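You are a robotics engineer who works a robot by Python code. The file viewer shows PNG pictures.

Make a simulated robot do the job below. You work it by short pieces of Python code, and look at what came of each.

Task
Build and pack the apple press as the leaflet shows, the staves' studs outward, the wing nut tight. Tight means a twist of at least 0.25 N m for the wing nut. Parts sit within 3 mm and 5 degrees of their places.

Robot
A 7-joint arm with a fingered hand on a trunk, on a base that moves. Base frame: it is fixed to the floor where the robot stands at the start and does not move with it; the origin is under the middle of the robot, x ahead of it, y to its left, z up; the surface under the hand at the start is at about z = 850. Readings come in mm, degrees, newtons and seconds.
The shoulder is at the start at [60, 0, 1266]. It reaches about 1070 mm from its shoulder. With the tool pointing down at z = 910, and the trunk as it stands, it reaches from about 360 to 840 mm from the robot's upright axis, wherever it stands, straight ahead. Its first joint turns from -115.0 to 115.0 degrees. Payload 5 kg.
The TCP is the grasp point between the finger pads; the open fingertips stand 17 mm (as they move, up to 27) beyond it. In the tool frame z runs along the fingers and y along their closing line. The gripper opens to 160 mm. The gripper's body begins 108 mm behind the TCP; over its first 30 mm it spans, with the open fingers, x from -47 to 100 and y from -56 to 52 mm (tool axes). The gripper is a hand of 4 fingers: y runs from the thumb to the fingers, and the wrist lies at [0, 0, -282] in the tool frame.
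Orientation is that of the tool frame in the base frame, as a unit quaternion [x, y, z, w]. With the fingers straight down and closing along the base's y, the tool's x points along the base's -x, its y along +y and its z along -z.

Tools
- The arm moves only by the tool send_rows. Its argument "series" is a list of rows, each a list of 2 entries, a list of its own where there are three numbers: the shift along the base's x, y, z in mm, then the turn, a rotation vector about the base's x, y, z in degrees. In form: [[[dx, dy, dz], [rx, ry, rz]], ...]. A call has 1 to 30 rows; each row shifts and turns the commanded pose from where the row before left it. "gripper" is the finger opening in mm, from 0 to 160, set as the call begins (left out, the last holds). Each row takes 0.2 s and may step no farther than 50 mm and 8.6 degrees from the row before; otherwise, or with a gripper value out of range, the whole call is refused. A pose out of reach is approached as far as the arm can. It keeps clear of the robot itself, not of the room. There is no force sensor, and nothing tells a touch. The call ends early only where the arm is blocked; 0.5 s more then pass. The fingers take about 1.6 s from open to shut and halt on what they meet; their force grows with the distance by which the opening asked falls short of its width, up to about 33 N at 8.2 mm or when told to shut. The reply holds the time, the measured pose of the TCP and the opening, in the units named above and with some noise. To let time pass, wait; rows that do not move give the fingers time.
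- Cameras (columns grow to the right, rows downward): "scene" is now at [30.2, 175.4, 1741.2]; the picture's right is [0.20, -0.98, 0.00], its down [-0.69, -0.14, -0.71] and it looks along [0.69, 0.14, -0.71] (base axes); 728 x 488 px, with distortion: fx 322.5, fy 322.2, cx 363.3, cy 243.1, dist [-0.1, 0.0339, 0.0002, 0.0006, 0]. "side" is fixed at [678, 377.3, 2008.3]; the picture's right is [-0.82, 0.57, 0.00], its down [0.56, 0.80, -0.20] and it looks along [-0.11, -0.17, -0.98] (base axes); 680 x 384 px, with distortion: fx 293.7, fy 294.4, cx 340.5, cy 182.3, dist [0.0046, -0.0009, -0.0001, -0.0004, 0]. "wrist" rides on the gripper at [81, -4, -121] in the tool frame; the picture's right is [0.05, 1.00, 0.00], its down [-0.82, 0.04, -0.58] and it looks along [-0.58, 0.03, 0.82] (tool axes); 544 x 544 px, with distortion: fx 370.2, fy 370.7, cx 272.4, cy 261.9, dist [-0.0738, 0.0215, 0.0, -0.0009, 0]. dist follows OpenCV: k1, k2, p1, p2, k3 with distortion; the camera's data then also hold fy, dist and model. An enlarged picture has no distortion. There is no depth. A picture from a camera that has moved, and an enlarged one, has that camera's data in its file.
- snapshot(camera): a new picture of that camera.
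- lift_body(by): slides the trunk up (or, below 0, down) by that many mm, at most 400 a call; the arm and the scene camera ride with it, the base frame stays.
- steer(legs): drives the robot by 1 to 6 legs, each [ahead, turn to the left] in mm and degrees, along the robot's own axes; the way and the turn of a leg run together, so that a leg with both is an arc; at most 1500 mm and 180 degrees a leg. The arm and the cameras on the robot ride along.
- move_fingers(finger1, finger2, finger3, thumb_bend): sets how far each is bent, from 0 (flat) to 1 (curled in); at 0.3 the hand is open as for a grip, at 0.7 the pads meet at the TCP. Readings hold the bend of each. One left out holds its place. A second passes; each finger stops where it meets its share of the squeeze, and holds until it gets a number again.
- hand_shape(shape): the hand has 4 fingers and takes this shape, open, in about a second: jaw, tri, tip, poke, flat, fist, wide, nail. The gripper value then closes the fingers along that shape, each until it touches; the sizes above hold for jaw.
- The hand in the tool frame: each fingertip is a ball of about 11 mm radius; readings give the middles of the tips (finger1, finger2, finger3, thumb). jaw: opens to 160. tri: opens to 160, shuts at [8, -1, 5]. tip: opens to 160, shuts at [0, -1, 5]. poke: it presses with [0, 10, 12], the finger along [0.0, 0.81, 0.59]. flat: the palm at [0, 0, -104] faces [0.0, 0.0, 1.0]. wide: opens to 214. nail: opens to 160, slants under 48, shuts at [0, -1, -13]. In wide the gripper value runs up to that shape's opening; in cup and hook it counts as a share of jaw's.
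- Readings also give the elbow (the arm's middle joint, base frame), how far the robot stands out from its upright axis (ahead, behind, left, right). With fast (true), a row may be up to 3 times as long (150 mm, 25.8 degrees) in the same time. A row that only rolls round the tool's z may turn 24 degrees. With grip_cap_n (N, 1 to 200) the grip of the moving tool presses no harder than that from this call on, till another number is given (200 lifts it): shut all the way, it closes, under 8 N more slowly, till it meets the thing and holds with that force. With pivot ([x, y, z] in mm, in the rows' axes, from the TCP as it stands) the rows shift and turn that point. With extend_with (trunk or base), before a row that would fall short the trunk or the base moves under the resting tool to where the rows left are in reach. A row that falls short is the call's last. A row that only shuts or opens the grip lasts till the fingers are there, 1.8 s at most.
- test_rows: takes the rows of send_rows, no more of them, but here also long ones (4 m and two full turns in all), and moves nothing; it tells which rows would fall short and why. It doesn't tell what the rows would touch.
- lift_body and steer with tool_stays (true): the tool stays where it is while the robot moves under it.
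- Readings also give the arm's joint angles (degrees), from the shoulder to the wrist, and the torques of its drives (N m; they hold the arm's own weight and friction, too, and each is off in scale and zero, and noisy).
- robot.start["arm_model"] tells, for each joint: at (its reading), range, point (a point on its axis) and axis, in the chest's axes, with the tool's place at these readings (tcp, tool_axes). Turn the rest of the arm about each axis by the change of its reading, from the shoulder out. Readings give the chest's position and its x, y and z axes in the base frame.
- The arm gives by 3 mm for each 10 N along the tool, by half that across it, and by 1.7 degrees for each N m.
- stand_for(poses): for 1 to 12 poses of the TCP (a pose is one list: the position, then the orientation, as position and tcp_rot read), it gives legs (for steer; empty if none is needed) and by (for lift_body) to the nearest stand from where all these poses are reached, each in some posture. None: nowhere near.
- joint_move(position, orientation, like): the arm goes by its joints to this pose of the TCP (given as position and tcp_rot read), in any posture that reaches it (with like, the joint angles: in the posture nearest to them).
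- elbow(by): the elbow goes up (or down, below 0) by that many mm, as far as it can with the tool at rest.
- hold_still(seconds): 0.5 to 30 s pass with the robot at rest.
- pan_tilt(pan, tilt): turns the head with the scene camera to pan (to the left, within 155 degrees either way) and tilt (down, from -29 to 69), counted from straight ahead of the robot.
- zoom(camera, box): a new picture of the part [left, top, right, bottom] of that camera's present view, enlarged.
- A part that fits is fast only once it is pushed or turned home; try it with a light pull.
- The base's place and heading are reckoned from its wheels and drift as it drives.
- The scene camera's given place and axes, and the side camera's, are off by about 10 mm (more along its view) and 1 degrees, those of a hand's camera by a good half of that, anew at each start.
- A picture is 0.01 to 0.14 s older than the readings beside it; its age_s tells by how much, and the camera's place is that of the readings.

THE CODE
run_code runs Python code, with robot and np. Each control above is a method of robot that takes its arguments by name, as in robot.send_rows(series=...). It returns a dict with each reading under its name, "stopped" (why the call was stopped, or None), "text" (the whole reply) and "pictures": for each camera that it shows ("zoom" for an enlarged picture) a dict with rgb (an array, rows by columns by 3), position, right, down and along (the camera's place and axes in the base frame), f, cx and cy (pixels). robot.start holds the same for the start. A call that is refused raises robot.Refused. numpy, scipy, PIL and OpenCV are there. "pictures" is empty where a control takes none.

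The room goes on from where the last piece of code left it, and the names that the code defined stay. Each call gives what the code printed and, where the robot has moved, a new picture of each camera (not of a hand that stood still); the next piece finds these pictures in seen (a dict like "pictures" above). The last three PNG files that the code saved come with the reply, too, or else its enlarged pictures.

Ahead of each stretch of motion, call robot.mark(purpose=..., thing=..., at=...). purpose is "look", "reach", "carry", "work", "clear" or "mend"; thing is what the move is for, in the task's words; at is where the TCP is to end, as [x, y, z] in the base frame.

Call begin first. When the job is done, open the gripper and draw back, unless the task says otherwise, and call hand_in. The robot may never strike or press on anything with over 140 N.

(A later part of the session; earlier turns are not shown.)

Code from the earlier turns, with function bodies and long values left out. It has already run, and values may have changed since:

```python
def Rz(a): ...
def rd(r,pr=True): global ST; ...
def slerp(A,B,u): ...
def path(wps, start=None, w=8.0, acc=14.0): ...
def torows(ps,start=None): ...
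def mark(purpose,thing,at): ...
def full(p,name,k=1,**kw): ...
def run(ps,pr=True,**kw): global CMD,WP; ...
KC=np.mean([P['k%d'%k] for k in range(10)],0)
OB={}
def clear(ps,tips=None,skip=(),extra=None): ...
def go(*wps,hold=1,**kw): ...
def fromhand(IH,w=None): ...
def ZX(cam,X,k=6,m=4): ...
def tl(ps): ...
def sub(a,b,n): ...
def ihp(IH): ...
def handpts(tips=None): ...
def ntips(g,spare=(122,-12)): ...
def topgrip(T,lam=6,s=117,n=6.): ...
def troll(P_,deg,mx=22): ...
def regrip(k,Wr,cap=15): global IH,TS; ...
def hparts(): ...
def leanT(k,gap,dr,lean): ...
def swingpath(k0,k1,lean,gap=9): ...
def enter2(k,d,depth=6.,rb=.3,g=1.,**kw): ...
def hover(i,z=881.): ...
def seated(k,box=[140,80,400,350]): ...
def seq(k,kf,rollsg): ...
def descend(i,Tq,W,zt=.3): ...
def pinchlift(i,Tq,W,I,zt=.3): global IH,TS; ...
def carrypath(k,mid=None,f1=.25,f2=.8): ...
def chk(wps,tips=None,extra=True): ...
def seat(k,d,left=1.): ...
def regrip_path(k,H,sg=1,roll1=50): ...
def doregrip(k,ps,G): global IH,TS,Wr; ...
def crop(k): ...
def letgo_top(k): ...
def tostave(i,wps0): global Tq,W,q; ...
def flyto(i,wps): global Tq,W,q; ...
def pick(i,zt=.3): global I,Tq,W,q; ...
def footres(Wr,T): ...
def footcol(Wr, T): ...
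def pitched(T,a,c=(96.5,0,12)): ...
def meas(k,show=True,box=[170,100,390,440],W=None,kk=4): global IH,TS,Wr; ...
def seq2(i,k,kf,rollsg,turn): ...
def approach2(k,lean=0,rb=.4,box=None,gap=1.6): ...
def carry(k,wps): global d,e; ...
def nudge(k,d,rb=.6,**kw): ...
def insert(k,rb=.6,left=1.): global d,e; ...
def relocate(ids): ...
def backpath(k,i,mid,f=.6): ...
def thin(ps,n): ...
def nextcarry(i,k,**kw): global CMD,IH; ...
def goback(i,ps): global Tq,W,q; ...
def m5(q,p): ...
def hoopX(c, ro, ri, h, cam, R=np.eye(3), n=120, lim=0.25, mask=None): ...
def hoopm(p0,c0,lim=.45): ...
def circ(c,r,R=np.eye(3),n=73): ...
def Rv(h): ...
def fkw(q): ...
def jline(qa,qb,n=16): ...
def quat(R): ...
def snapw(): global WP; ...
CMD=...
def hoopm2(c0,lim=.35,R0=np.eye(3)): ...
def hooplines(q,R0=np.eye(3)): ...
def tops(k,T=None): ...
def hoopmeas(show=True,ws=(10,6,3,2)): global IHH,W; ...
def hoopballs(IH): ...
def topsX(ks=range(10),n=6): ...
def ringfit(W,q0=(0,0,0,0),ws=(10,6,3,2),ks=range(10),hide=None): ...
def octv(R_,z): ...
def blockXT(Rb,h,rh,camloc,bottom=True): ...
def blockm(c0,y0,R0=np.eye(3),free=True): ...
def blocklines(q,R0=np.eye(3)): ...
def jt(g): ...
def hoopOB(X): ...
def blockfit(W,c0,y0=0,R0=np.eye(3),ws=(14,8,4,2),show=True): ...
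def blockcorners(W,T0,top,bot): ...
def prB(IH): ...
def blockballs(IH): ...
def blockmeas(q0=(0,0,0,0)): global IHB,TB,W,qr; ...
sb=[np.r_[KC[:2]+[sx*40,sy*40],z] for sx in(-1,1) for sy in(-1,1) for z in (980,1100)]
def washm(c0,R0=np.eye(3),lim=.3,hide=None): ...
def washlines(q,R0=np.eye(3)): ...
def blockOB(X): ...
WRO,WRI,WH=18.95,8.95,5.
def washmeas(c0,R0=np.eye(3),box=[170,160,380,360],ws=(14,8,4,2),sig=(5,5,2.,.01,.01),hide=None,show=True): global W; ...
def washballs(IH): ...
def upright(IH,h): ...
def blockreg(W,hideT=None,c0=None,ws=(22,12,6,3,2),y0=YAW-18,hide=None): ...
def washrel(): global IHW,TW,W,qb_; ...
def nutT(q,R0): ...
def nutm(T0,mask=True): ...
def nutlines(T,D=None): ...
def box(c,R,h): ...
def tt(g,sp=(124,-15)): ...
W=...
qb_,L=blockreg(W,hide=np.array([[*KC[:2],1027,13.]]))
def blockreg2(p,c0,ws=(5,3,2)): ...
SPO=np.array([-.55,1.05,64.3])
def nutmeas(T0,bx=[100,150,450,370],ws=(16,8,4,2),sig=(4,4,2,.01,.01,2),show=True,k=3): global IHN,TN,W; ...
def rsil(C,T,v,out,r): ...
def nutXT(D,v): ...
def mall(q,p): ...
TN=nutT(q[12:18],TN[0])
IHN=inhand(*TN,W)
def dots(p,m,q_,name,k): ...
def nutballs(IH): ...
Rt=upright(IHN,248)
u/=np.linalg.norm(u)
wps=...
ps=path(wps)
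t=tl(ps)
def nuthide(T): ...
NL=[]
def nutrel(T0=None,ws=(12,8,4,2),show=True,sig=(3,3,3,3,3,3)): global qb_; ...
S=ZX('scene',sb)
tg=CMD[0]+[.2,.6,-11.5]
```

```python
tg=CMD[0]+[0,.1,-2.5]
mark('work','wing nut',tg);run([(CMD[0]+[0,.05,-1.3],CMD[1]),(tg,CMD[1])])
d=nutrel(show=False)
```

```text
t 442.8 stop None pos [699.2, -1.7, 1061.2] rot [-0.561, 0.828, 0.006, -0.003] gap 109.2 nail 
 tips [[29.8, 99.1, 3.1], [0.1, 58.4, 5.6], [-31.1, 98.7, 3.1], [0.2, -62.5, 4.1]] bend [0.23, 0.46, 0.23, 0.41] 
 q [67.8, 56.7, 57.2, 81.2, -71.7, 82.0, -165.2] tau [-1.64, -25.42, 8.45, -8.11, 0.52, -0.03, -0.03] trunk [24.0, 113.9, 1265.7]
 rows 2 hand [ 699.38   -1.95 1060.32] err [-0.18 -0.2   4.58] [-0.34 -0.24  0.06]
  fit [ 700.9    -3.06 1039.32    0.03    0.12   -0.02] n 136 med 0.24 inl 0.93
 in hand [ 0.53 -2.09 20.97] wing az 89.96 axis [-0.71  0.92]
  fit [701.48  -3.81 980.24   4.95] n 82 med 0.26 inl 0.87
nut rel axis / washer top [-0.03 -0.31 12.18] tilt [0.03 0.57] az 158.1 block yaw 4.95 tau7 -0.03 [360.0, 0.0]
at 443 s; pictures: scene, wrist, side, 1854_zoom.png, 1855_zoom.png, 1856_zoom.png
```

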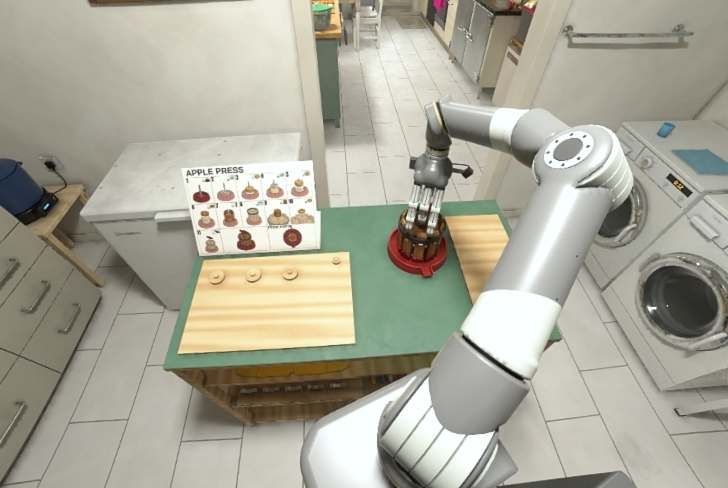

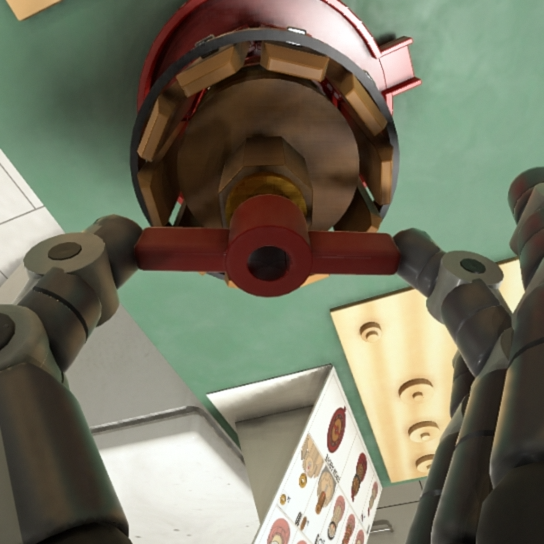

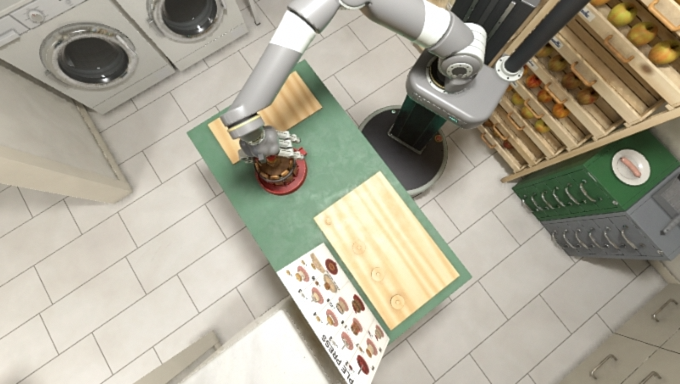

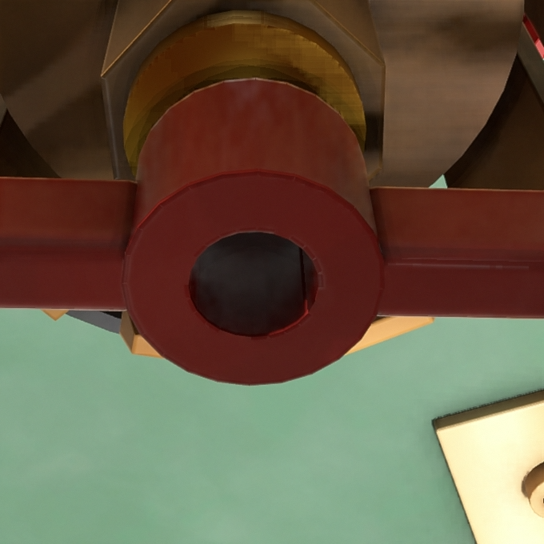

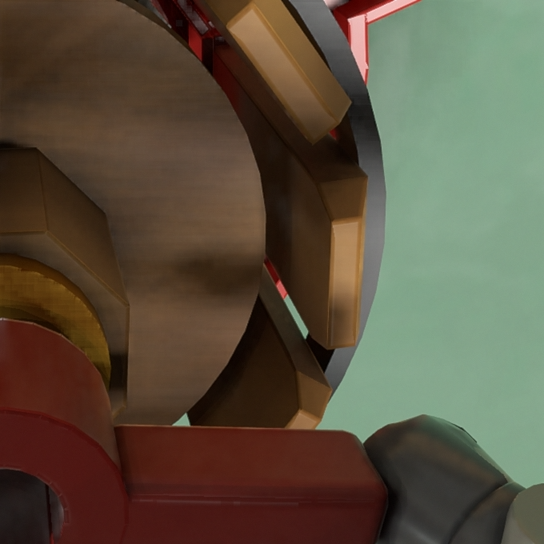

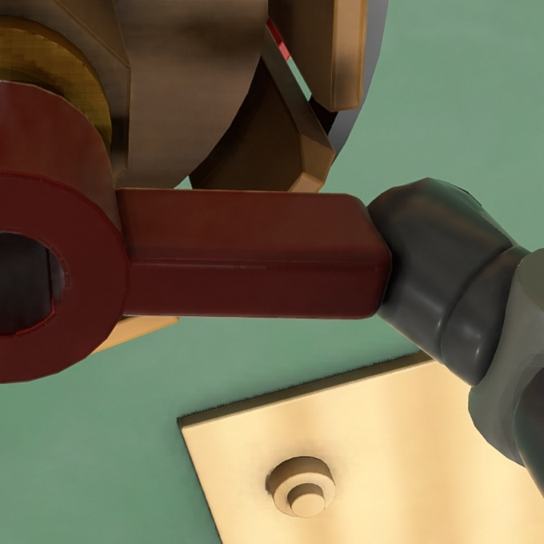

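```python
def heading(R): return np.degrees(np.arctan2(R[1,0],R[0,0]))
def stroke(deg,dz,e=(.3,-1.5),mx=20.,first=(),dA=(0,0),start=None,ends=(.45,.8)):
    p0,R0=start or CMD;e=np.array([e[0],e[1],18.]);A=p0+R0@e;h=heading(R0)
    s=np.sign(deg);rest=abs(deg)-sum(first);k=len(ends)
    w=np.r_[ends if not len(first) else [],np.ones(max(0,int(np.ceil(rest/mx-sum(ends)*(1 if len(first) else 2))))),ends[::-1]]
    a=s*np.cumsum(np.r_[first,w/w.sum()*rest]);out=[]
    for i,x in enumerate(a):
        R=Rv(h-x)
        if len(first) and i<len(first): R=slerp(Rz(-x)@R0,R,(i+1)/len(first))
        out.append((A+np.r_[np.array(dA)*min(1,(i+1)/3),dz*x/deg]-R@e,R))
    return out
ps=stroke(165,-.7,first=(4,8,8),mx=16)
print(np.array([np.r_[r[0],r[1]] for r in torows(ps)]).round(2))
mark('work','wing nut',ps[-1][0])
try:
    run(ps)
    d=nutrel(ws=(20,12,8,4,2))
except robot.Refused as e: print('refused',e)
```

```text
[[ -0.04   0.16  -0.02  -0.27  -0.27  -4.  ]
 [  0.04   0.24  -0.04  -0.3   -0.24  -8.  ]
 [  0.09   0.24  -0.04  -0.33  -0.2   -8.  ]
 [  0.36   0.2   -0.07  -0.    -0.   -15.68]
 [  0.41   0.1   -0.07   0.     0.   -15.68]
 [  0.42  -0.02  -0.07   0.     0.   -15.68]
 [  0.4   -0.13  -0.07   0.     0.   -15.68]
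 [  0.35  -0.23  -0.07   0.     0.   -15.68]
 [  0.27  -0.32  -0.07   0.     0.   -15.68]
 [  0.18  -0.38  -0.07   0.     0.   -15.68]
 [  0.07  -0.41  -0.07   0.     0.   -15.68]
 [ -0.03  -0.33  -0.05   0.     0.   -12.54]
 [ -0.05  -0.18  -0.03   0.     0.    -7.05]]
t 445.7 stop None pos [702.7, -3.5, 1058.0] rot [0.75, 0.662, 0.003, 0.001] gap 108.5 nail 
 tips [[29.8, 99.1, 3.1], [0.1, 58.4, 5.6], [-31.1, 98.7, 3.1], [-0.5, -64.9, 4.1]] bend [0.23, 0.47, 0.23, 0.4] 
 q [60.2, 49.3, 41.6, 81.8, -54.9, 72.6, -3.9] tau [-2.57, -26.29, 7.33, -9.14, 0.89, 0.07, 0.07] trunk [24.1, 113.9, 1266.0]
 rows 13 hand [ 702.23   -3.01 1059.68] err [ 0.2  -0.18  4.67] [ 0.21 -0.24 -0.08]
  fit [ 700.16   -2.39 1039.2    -0.34   -0.38    0.06] n 132 med 0.19 inl 0.92
 in hand [ 0.27 -2.21 20.48] wing az 89.9 axis [-0.43  0.5 ]
  fit [700.47  -3.93 980.93   4.27] n 71 med 0.25 inl 1.0
nut rel axis / washer top [ 0.23  0.48 11.37] tilt [ 0.2  -0.69] az -7.0 block yaw 4.27 tau7 0.07 [280.0, -170.0]
at 446 s; pictures: scene, wrist, side, a.png
```

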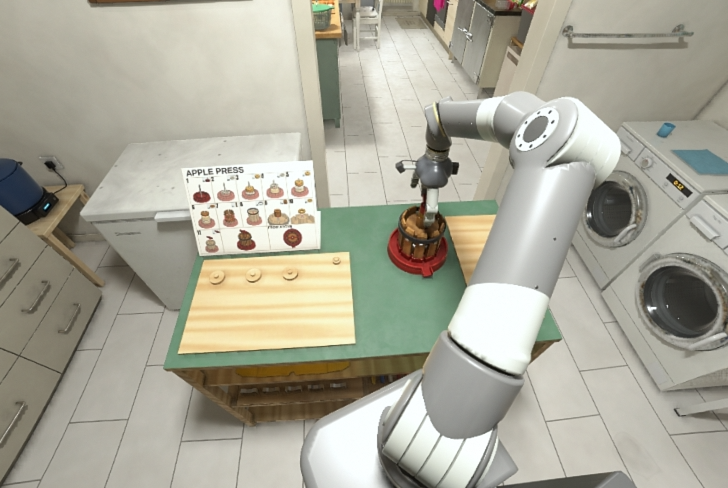

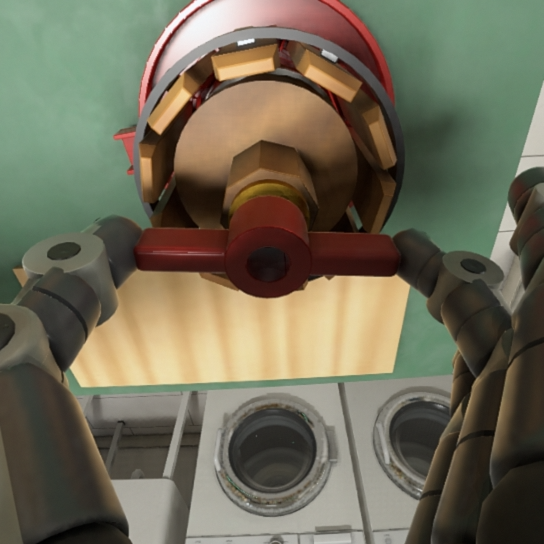

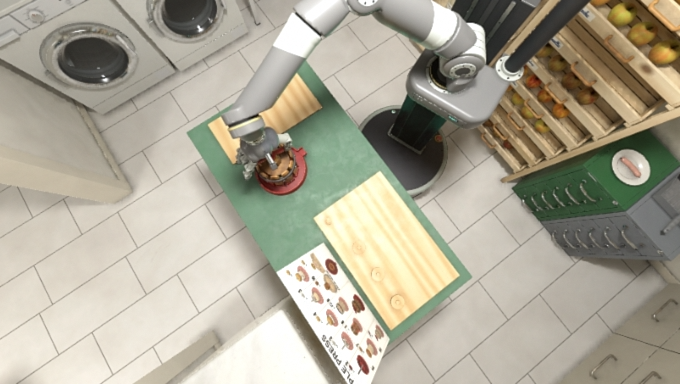

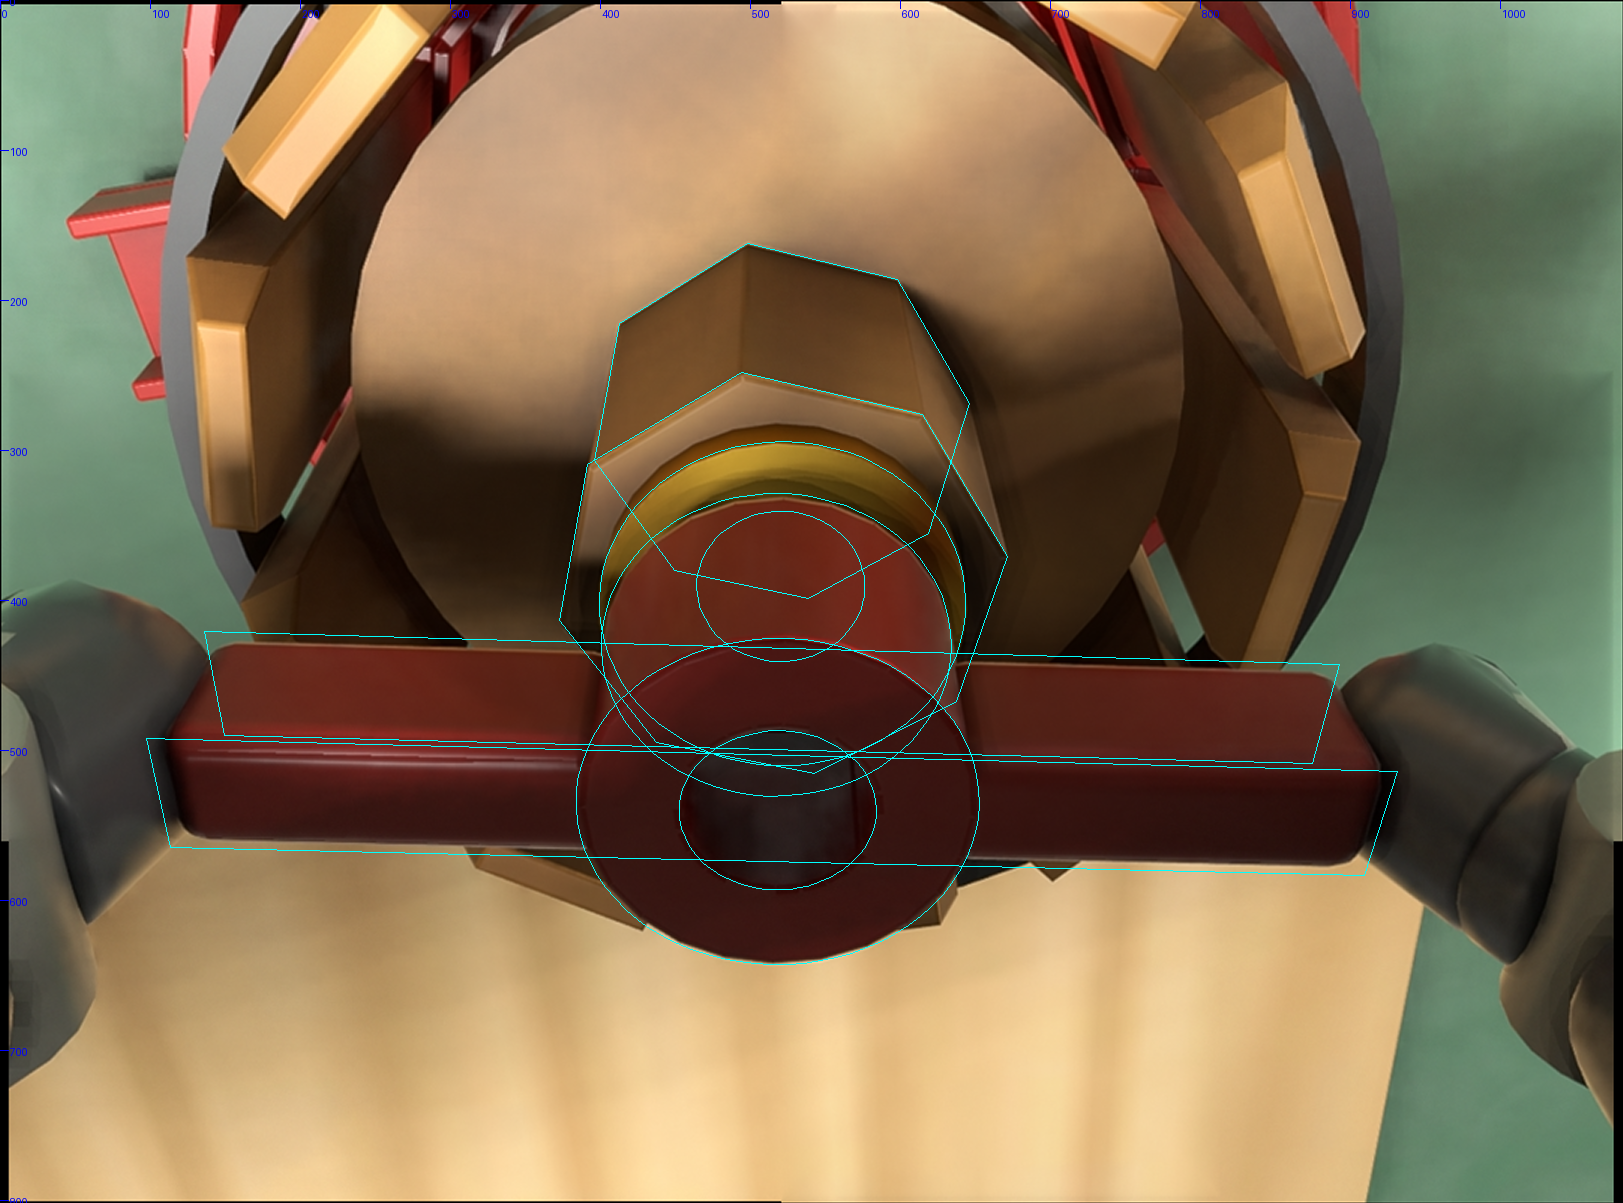

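```python
ps=stroke(195,-.7,e=(.3,-1.7),mx=18)
t=tl(ps);print(t[:60])
if t.startswith('every'):
    mark('work','wing nut',ps[-1][0]);run(ps)
    d=nutrel(ws=(20,12,8,4,2))
def hcon(d): return d[2]-1.75*(d@CMD[1][:,0])
print(hcon(d),hcon(NL[2][1]))
```

```text
every row is in reach
fingertips at the last pose, as now be
t 448.6 stop None pos [698.9, -2.5, 1056.5] rot [-0.56, 0.829, 0.003, 0.0] gap 108.4 nail 
 tips [[29.8, 99.1, 3.1], [0.1, 58.4, 5.6], [-31.1, 98.7, 3.1], [-0.5, -64.9, 4.1]] bend [0.23, 0.47, 0.23, 0.4] 
 q [35.0, 42.0, 1.4, 82.3, -18.9, 65.6, 172.0] tau [-2.09, -26.53, 1.08, -9.62, 0.84, 0.69, 0.05] trunk [24.8, 113.5, 1266.1]
 rows 13 hand [ 699.31   -1.94 1057.43] err [ 0.4  -0.53  3.11] [0.19 0.26 0.14]
  fit [ 701.21   -3.21 1036.88   -0.2     0.13    0.01] n 133 med 0.21 inl 0.89
 in hand [ 0.5  -2.34 20.54] wing az 89.89 axis [-0.66  0.45]
  fit [701.66  -3.9  980.82   4.63] n 81 med 0.3 inl 0.99
nut rel axis / washer top [ 0.09 -0.37  9.16] tilt [0.09 0.59] az 158.2 block yaw 4.63 tau7 0.05 [90.0, -360.0]
8.630043135483703 11.660107004514385
at 449 s; pictures: scene, wrist, side, a.png
```

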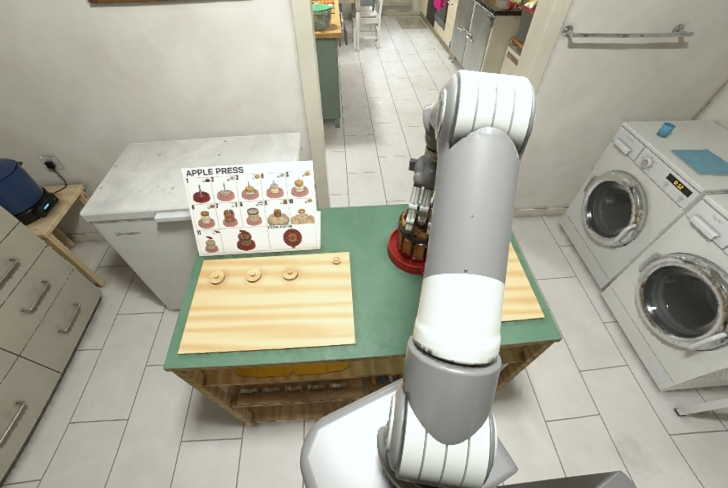

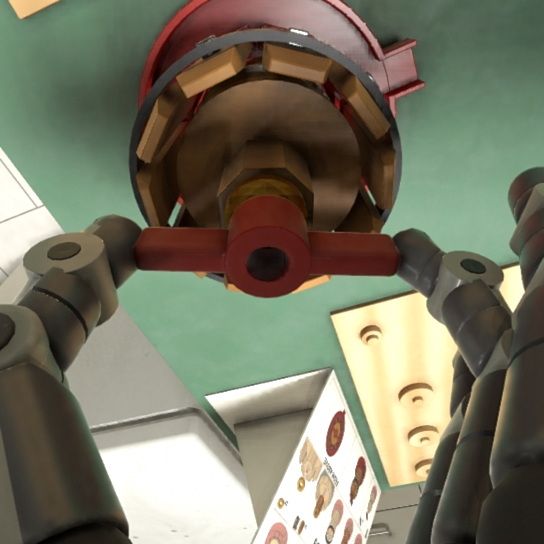

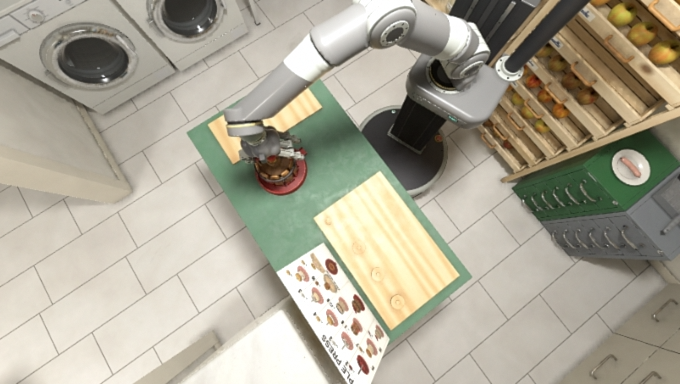

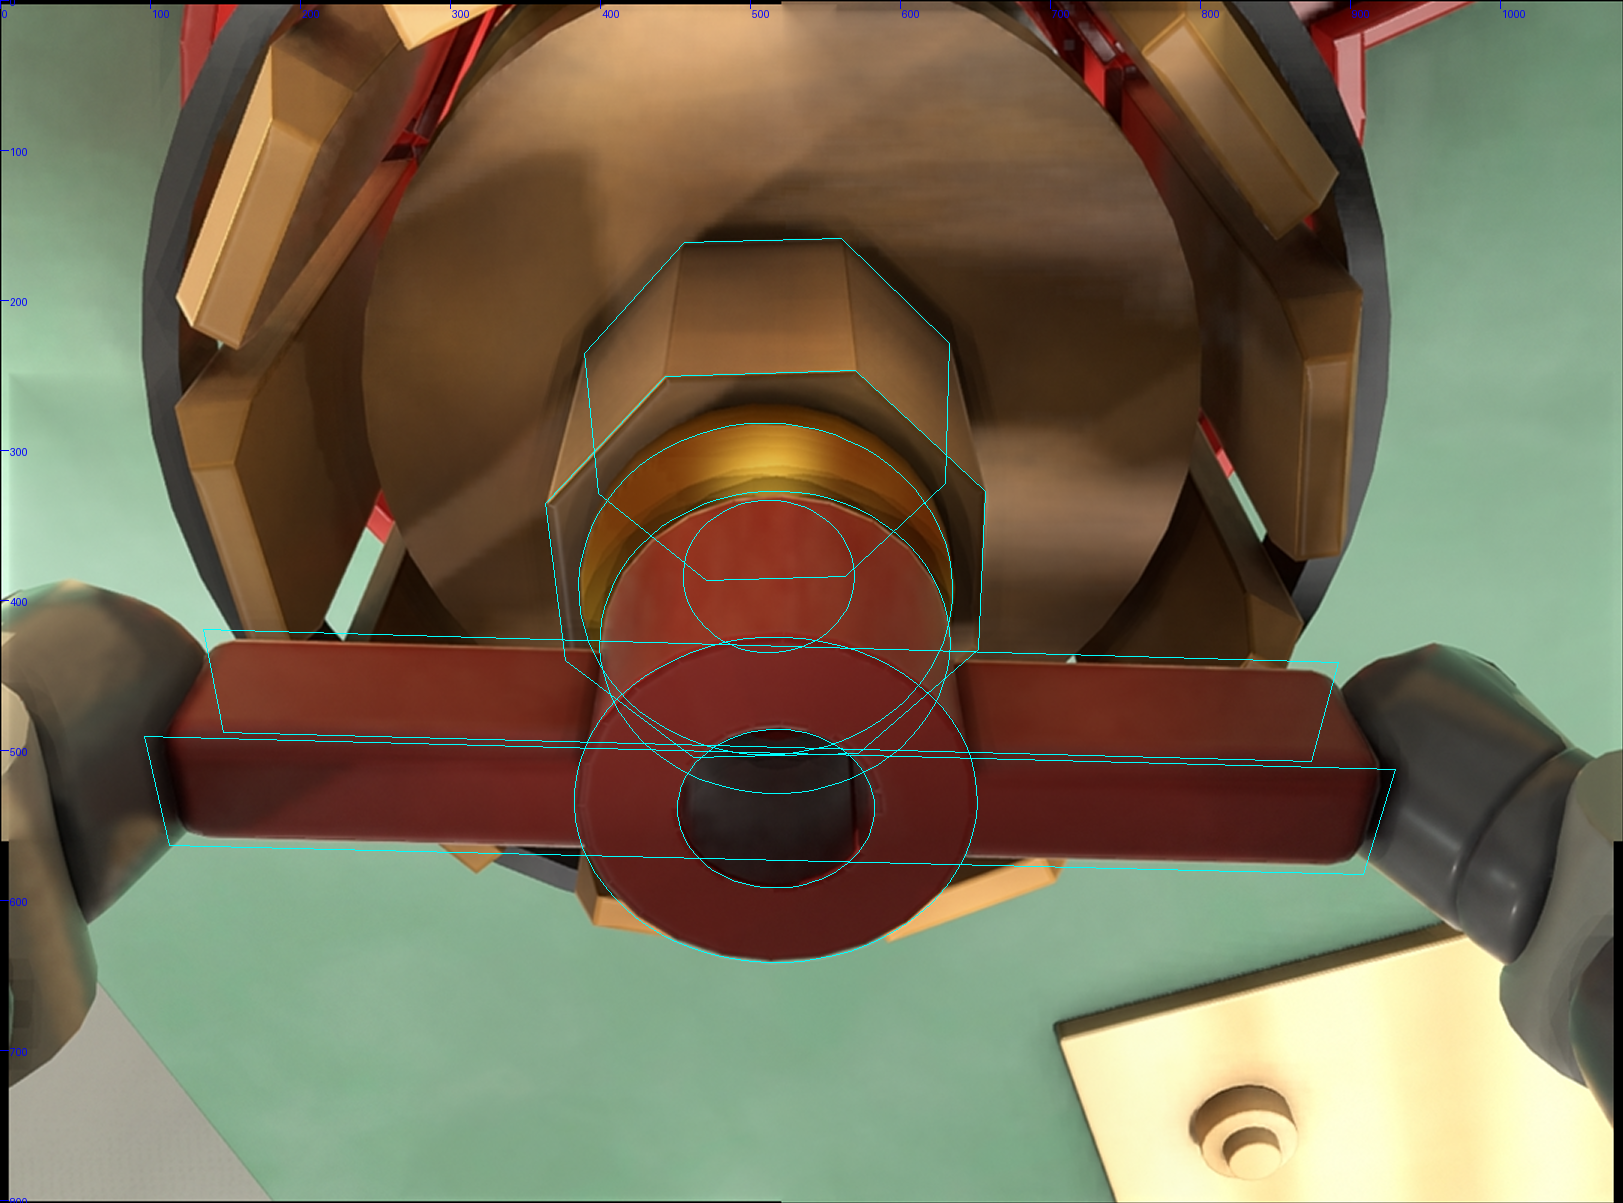

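```python
def windback(deg=360,dz=2.5,dxy=(0,0)):
    p0,R0=CMD;h=heading(R0);w=np.r_[.35,.8,np.ones(int(np.ceil(deg/23.5-2.3))),.8,.35];a=np.cumsum(w)/w.sum()*deg
    return [CMD]+[(p0+np.r_[dxy,dz]*min(1,(i+1)/8),Rv(h+x)) for i,x in enumerate(a)]
TNW=TN
ps=windback(360,2.4);t=tl(ps);print(len(ps),t[:60])
if t.startswith('every'):
    mark('reach','wing nut',ps[-1][0]);run(ps+[ps[-1]],gripper=120.)
    d=nutrel(TNW,ws=(24,12,8,4,2));print(hcon(d))
```

```text
19 every row is in reach
fingertips at the last pose, as now be
t 453.5 stop None pos [697.7, 0.1, 1057.6] rot [-0.561, 0.828, 0.001, -0.001] gap 119.1 nail 
 tips [[29.2, 125.5, -15.4], [0.1, 71.0, 5.1], [-29.6, 124.0, -15.0], [-0.6, -72.8, 4.2]] bend [0.01, 0.4, 0.02, 0.4] 
 q [67.8, 56.0, 56.6, 82.6, -71.1, 80.1, -164.1] tau [-0.87, -28.33, 9.47, -9.03, 0.36, -0.11, 0.01] trunk [24.5, 113.9, 1267.3]
 rows 20 hand [ 698.22   -0.6  1057.47] err [-0.69  0.81  0.76] [0.11 0.15 0.39]
  fit [ 700.95   -2.34 1036.1     0.25    0.08    0.09] n 157 med 0.37 inl 0.75
 in hand [ 0.63 -3.25 21.36] wing az 90.05 axis [-0.42  0.14]
  fit [701.34  -3.51 980.53   4.89] n 73 med 0.32 inl 0.88
nut rel axis / washer top [0.17 0.12 8.67] tilt [0.17 0.34] az 158.3 block yaw 4.89 tau7 0.01 [360.0, -10.0]
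8.974303098856037
at 454 s; pictures: scene, wrist, side, a.png
```

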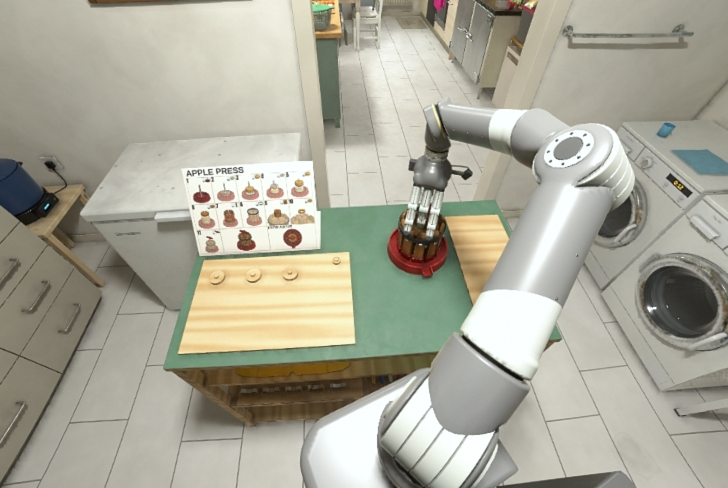

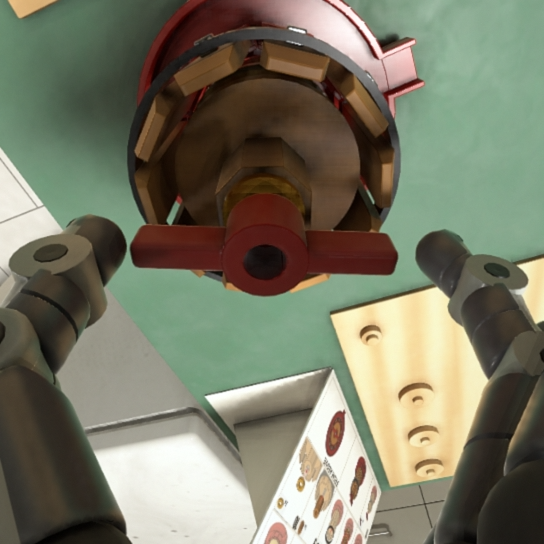

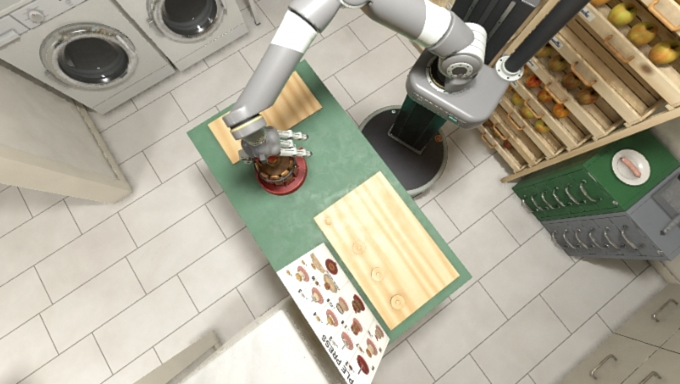

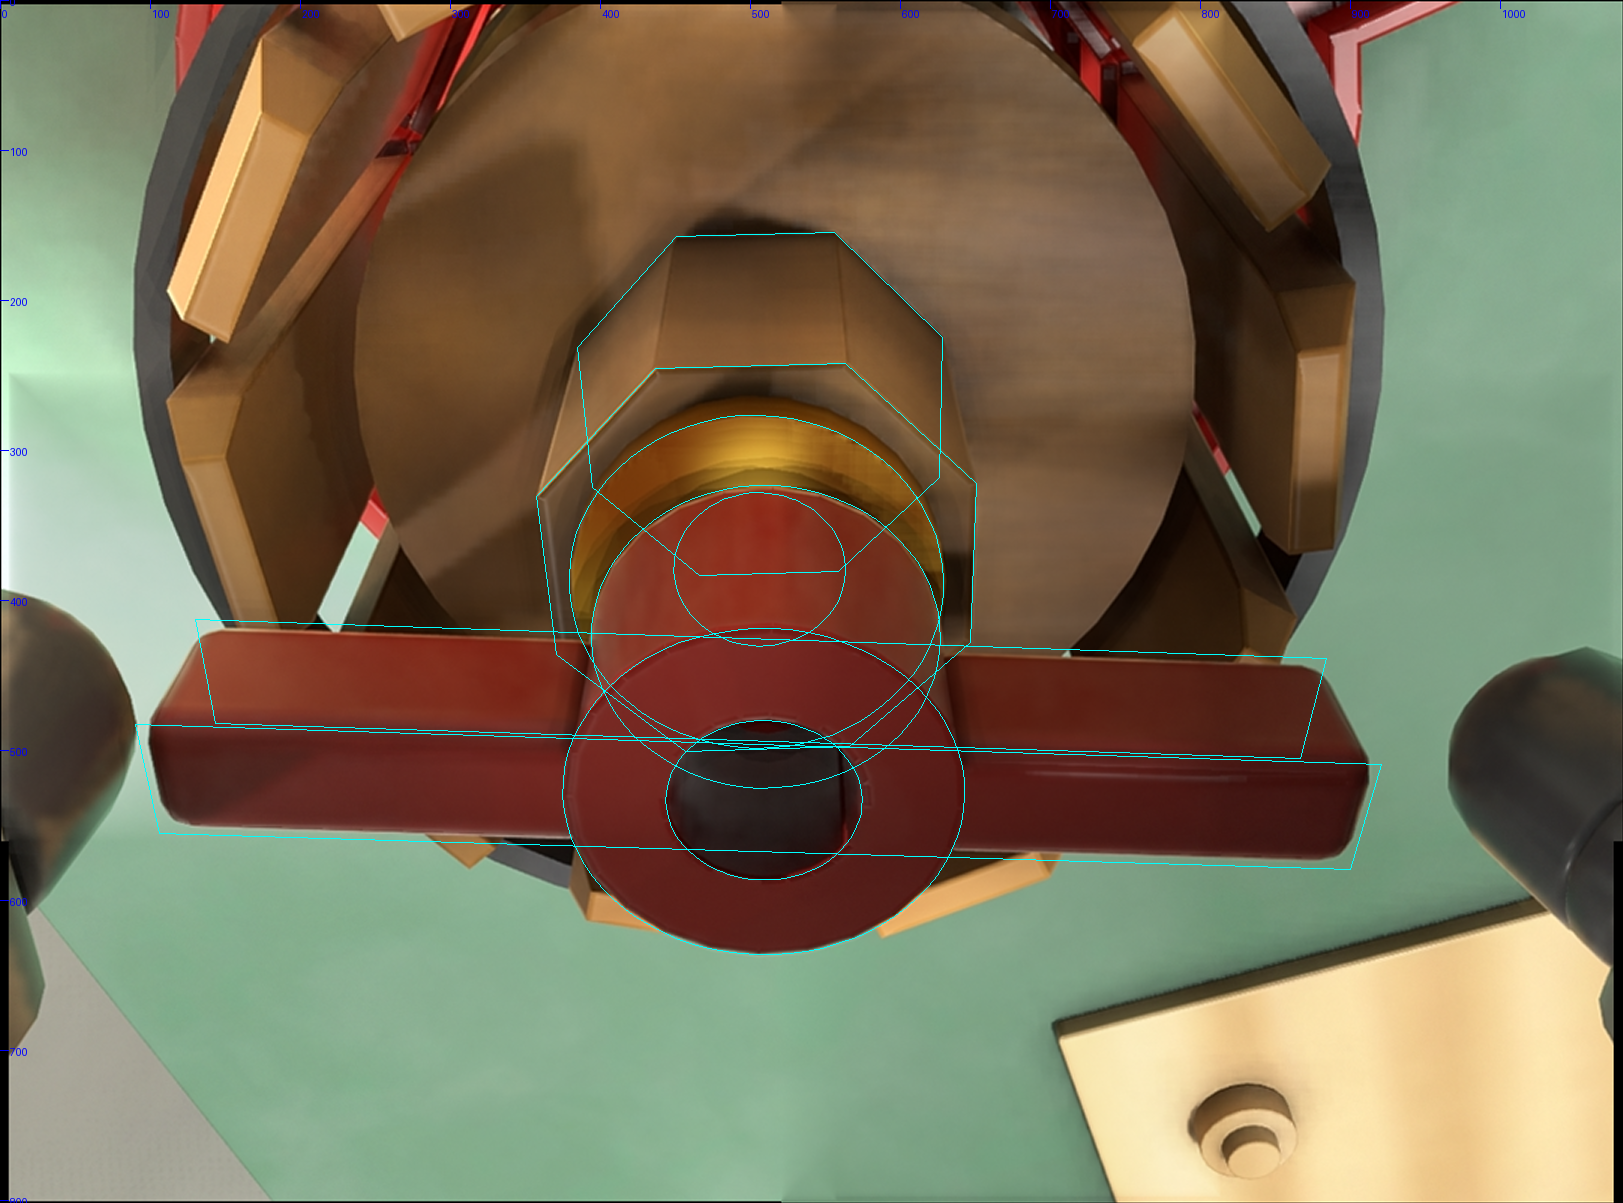

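```python
ps=[CMD,CMD]+stroke(360,-3.2,e=(.3,-1.7),mx=21,dA=(.4,-.2),ends=(.35,.75))
t=tl(ps);print(len(ps),t[:60])
if t.startswith('every'):
    mark('work','wing nut',ps[-1][0]);run(ps,gripper=88.,grip_cap_n=14)
    d=nutrel(ws=(24,12,8,4,2));print(hcon(d))
```

```text
21 every row is in reach
fingertips at the last pose, as now be
t 458.7 stop None pos [698.0, -0.6, 1053.9] rot [-0.558, 0.83, 0.004, -0.002] gap 107.3 nail 
 tips [[30.2, 94.5, 3.6], [0.5, 56.2, 5.9], [-29.6, 94.2, 5.5], [-0.7, -64.8, 3.8]] bend [0.27, 0.47, 0.27, 0.4] 
 q [31.7, 42.3, -3.3, 82.3, -15.1, 65.6, 169.9] tau [0.11, -30.82, -0.94, -12.84, 0.05, -0.57, 0.03] trunk [24.8, 114.2, 1266.8]
 rows 21 hand [ 698.2    -0.62 1052.43] err [-1.11  0.98 -1.08] [ 0.3   0.38 -0.11]
  fit [ 700.81   -3.16 1031.84   -0.36   -0.35    0.33] n 131 med 0.29 inl 0.86
 in hand [ 1.42 -3.54 20.56] wing az 89.72 axis [-0.62  0.61]
  fit [701.35  -3.73 978.6    4.91] n 71 med 0.21 inl 1.0
nut rel axis / washer top [ 0.02 -0.49  6.34] tilt [0.05 0.51] az 158.2 block yaw 4.91 tau7 0.03 [90.0, -360.0]
5.563442512148719
at 459 s; pictures: scene, wrist, side, a.png
```

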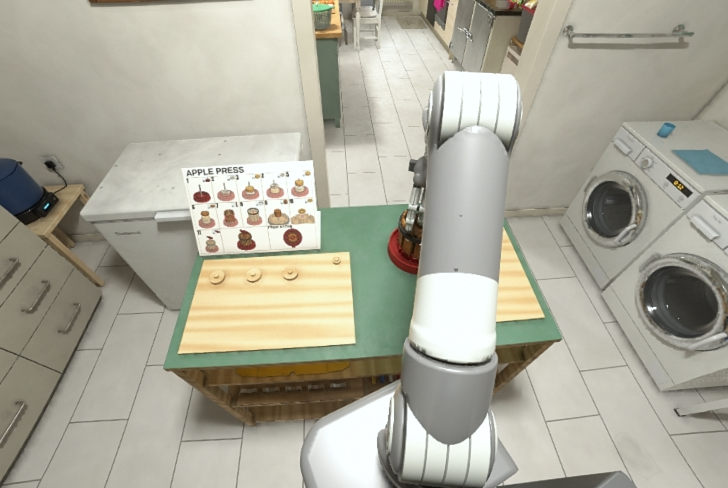

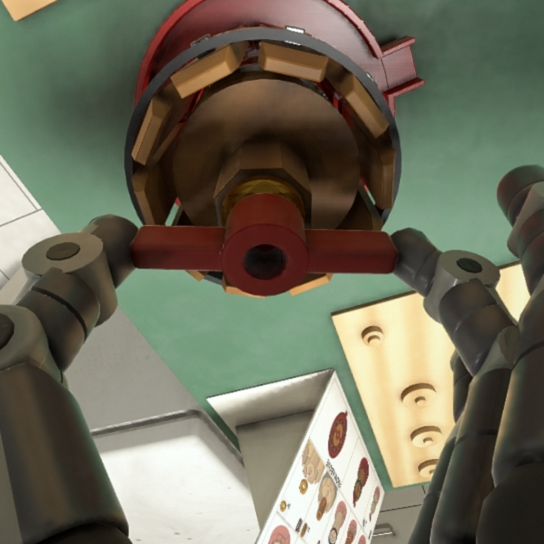

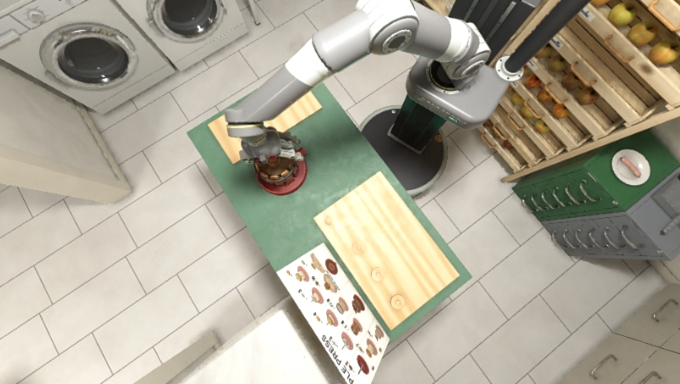

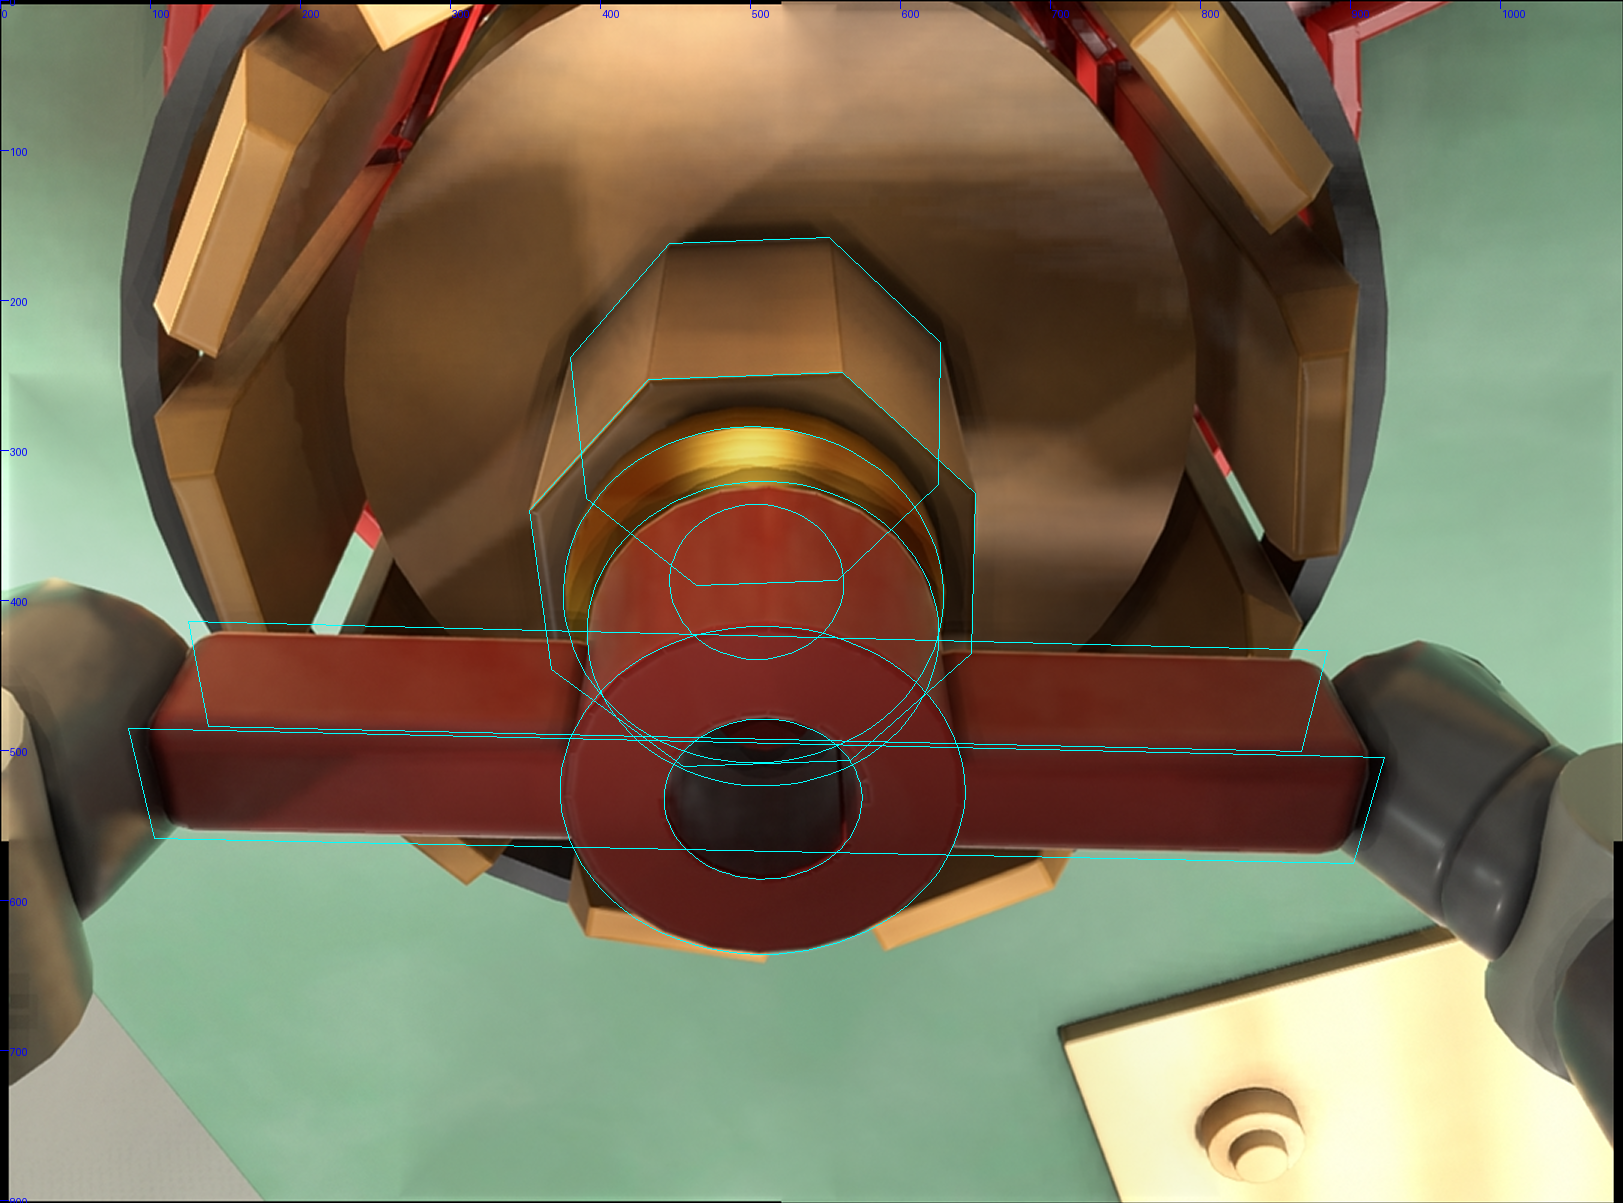

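```python
AX0=np.array([700.55,-2.65])
def stroke2(deg,dz,**kw):
    e=IHN[1][:2]-[.1,-.47];A=CMD[0]+CMD[1]@np.r_[e,18.];return stroke(deg,dz,e=e,dA=AX0-A[:2],**kw)
TNW=TN
ps=windback(360,.5,(.6,-.6))
mark('reach','wing nut',ps[-1][0]);r=run(ps+[ps[-1]],gripper=120.)
d=nutrel(TNW,ws=(24,12,8,4,2),show=False);print(hcon(d))
az=np.degrees(np.arctan2(IHN[0][1,0],IHN[0][0,0]))
if not r['stopped'] and abs(IHN[1][0]-.3)<1.2 and 20<IHN[1][2]<23.5 and abs(az-90)<1.5 and 5<d[2]<7:
    ps=[CMD,CMD]+stroke2(360,-3.3,mx=21,ends=(.35,.75))
    mark('work','wing nut',ps[-1][0]);run(ps,gripper=88.,grip_cap_n=14)
    d=nutrel(ws=(24,12,8,4,2));print(hcon(d))
```

```text
t 463.8 stop None pos [700.6, -2.1, 1055.1] rot [-0.561, 0.828, 0.002, 0.001] gap 119.9 nail 
 tips [[29.4, 124.6, -14.9], [0.4, 69.8, 5.8], [-29.8, 125.1, -15.6], [0.6, -72.4, 3.3]] bend [0.01, 0.4, 0.01, 0.4] 
 q [66.9, 55.4, 54.7, 82.0, -69.1, 79.1, -164.7] tau [-1.08, -27.98, 8.83, -9.49, 0.24, -0.06, 0.11] trunk [23.6, 114.4, 1263.5]
 rows 20 hand [ 700.43   -1.5  1055.5 ] err [0.52 0.7  1.48] [0.31 0.04 0.11]
  fit [ 700.65   -2.32 1033.6     0.15    0.09   -0.09] n 158 med 0.42 inl 0.75
 in hand [ 0.78 -0.56 21.89] wing az 90.02 axis [-0.66  0.15]
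  fit [701.06  -3.45 981.02   4.88] n 79 med 0.23 inl 0.92
nut rel axis / washer top [0.14 0.09 5.68] tilt [0.14 0.36] az 158.1 block yaw 4.88 tau7 0.11 [360.0, -10.0]
5.909684746349886
t 469.1 stop None pos [699.7, -1.9, 1051.7] rot [-0.557, 0.831, 0.002, -0.003] gap 110.1 nail 
 tips [[29.6, 102.3, 2.5], [-0.5, 57.4, 6.1], [-30.3, 94.1, 5.4], [-0.2, -62.9, 4.7]] bend [0.19, 0.46, 0.27, 0.4] 
 q [29.7, 42.9, -6.1, 81.8, -13.0, 65.7, 168.6] tau [-0.48, -32.68, -1.1, -13.92, 0.27, -0.96, 0.11] trunk [24.0, 114.4, 1265.4]
 rows 21 hand [ 699.57   -1.88 1050.72] err [-1.15  0.1   0.01] [-0.04  0.5  -0.2 ]
  fit [ 700.37   -3.98 1030.      0.09   -0.65    0.18] n 131 med 0.3 inl 0.86
 in hand [ 1.56 -1.69 20.72] wing az 89.84 axis [-0.32  0.72]
  fit [700.86  -4.55 979.83   5.05] n 77 med 0.28 inl 0.99
nut rel axis / washer top [ 0.06 -0.47  3.27] tilt [-0.05  0.61] az 158.0 block yaw 5.05 tau7 0.11 [90.0, -360.0]
2.53933436007595
at 469 s; pictures: scene, wrist, side, a.png
```

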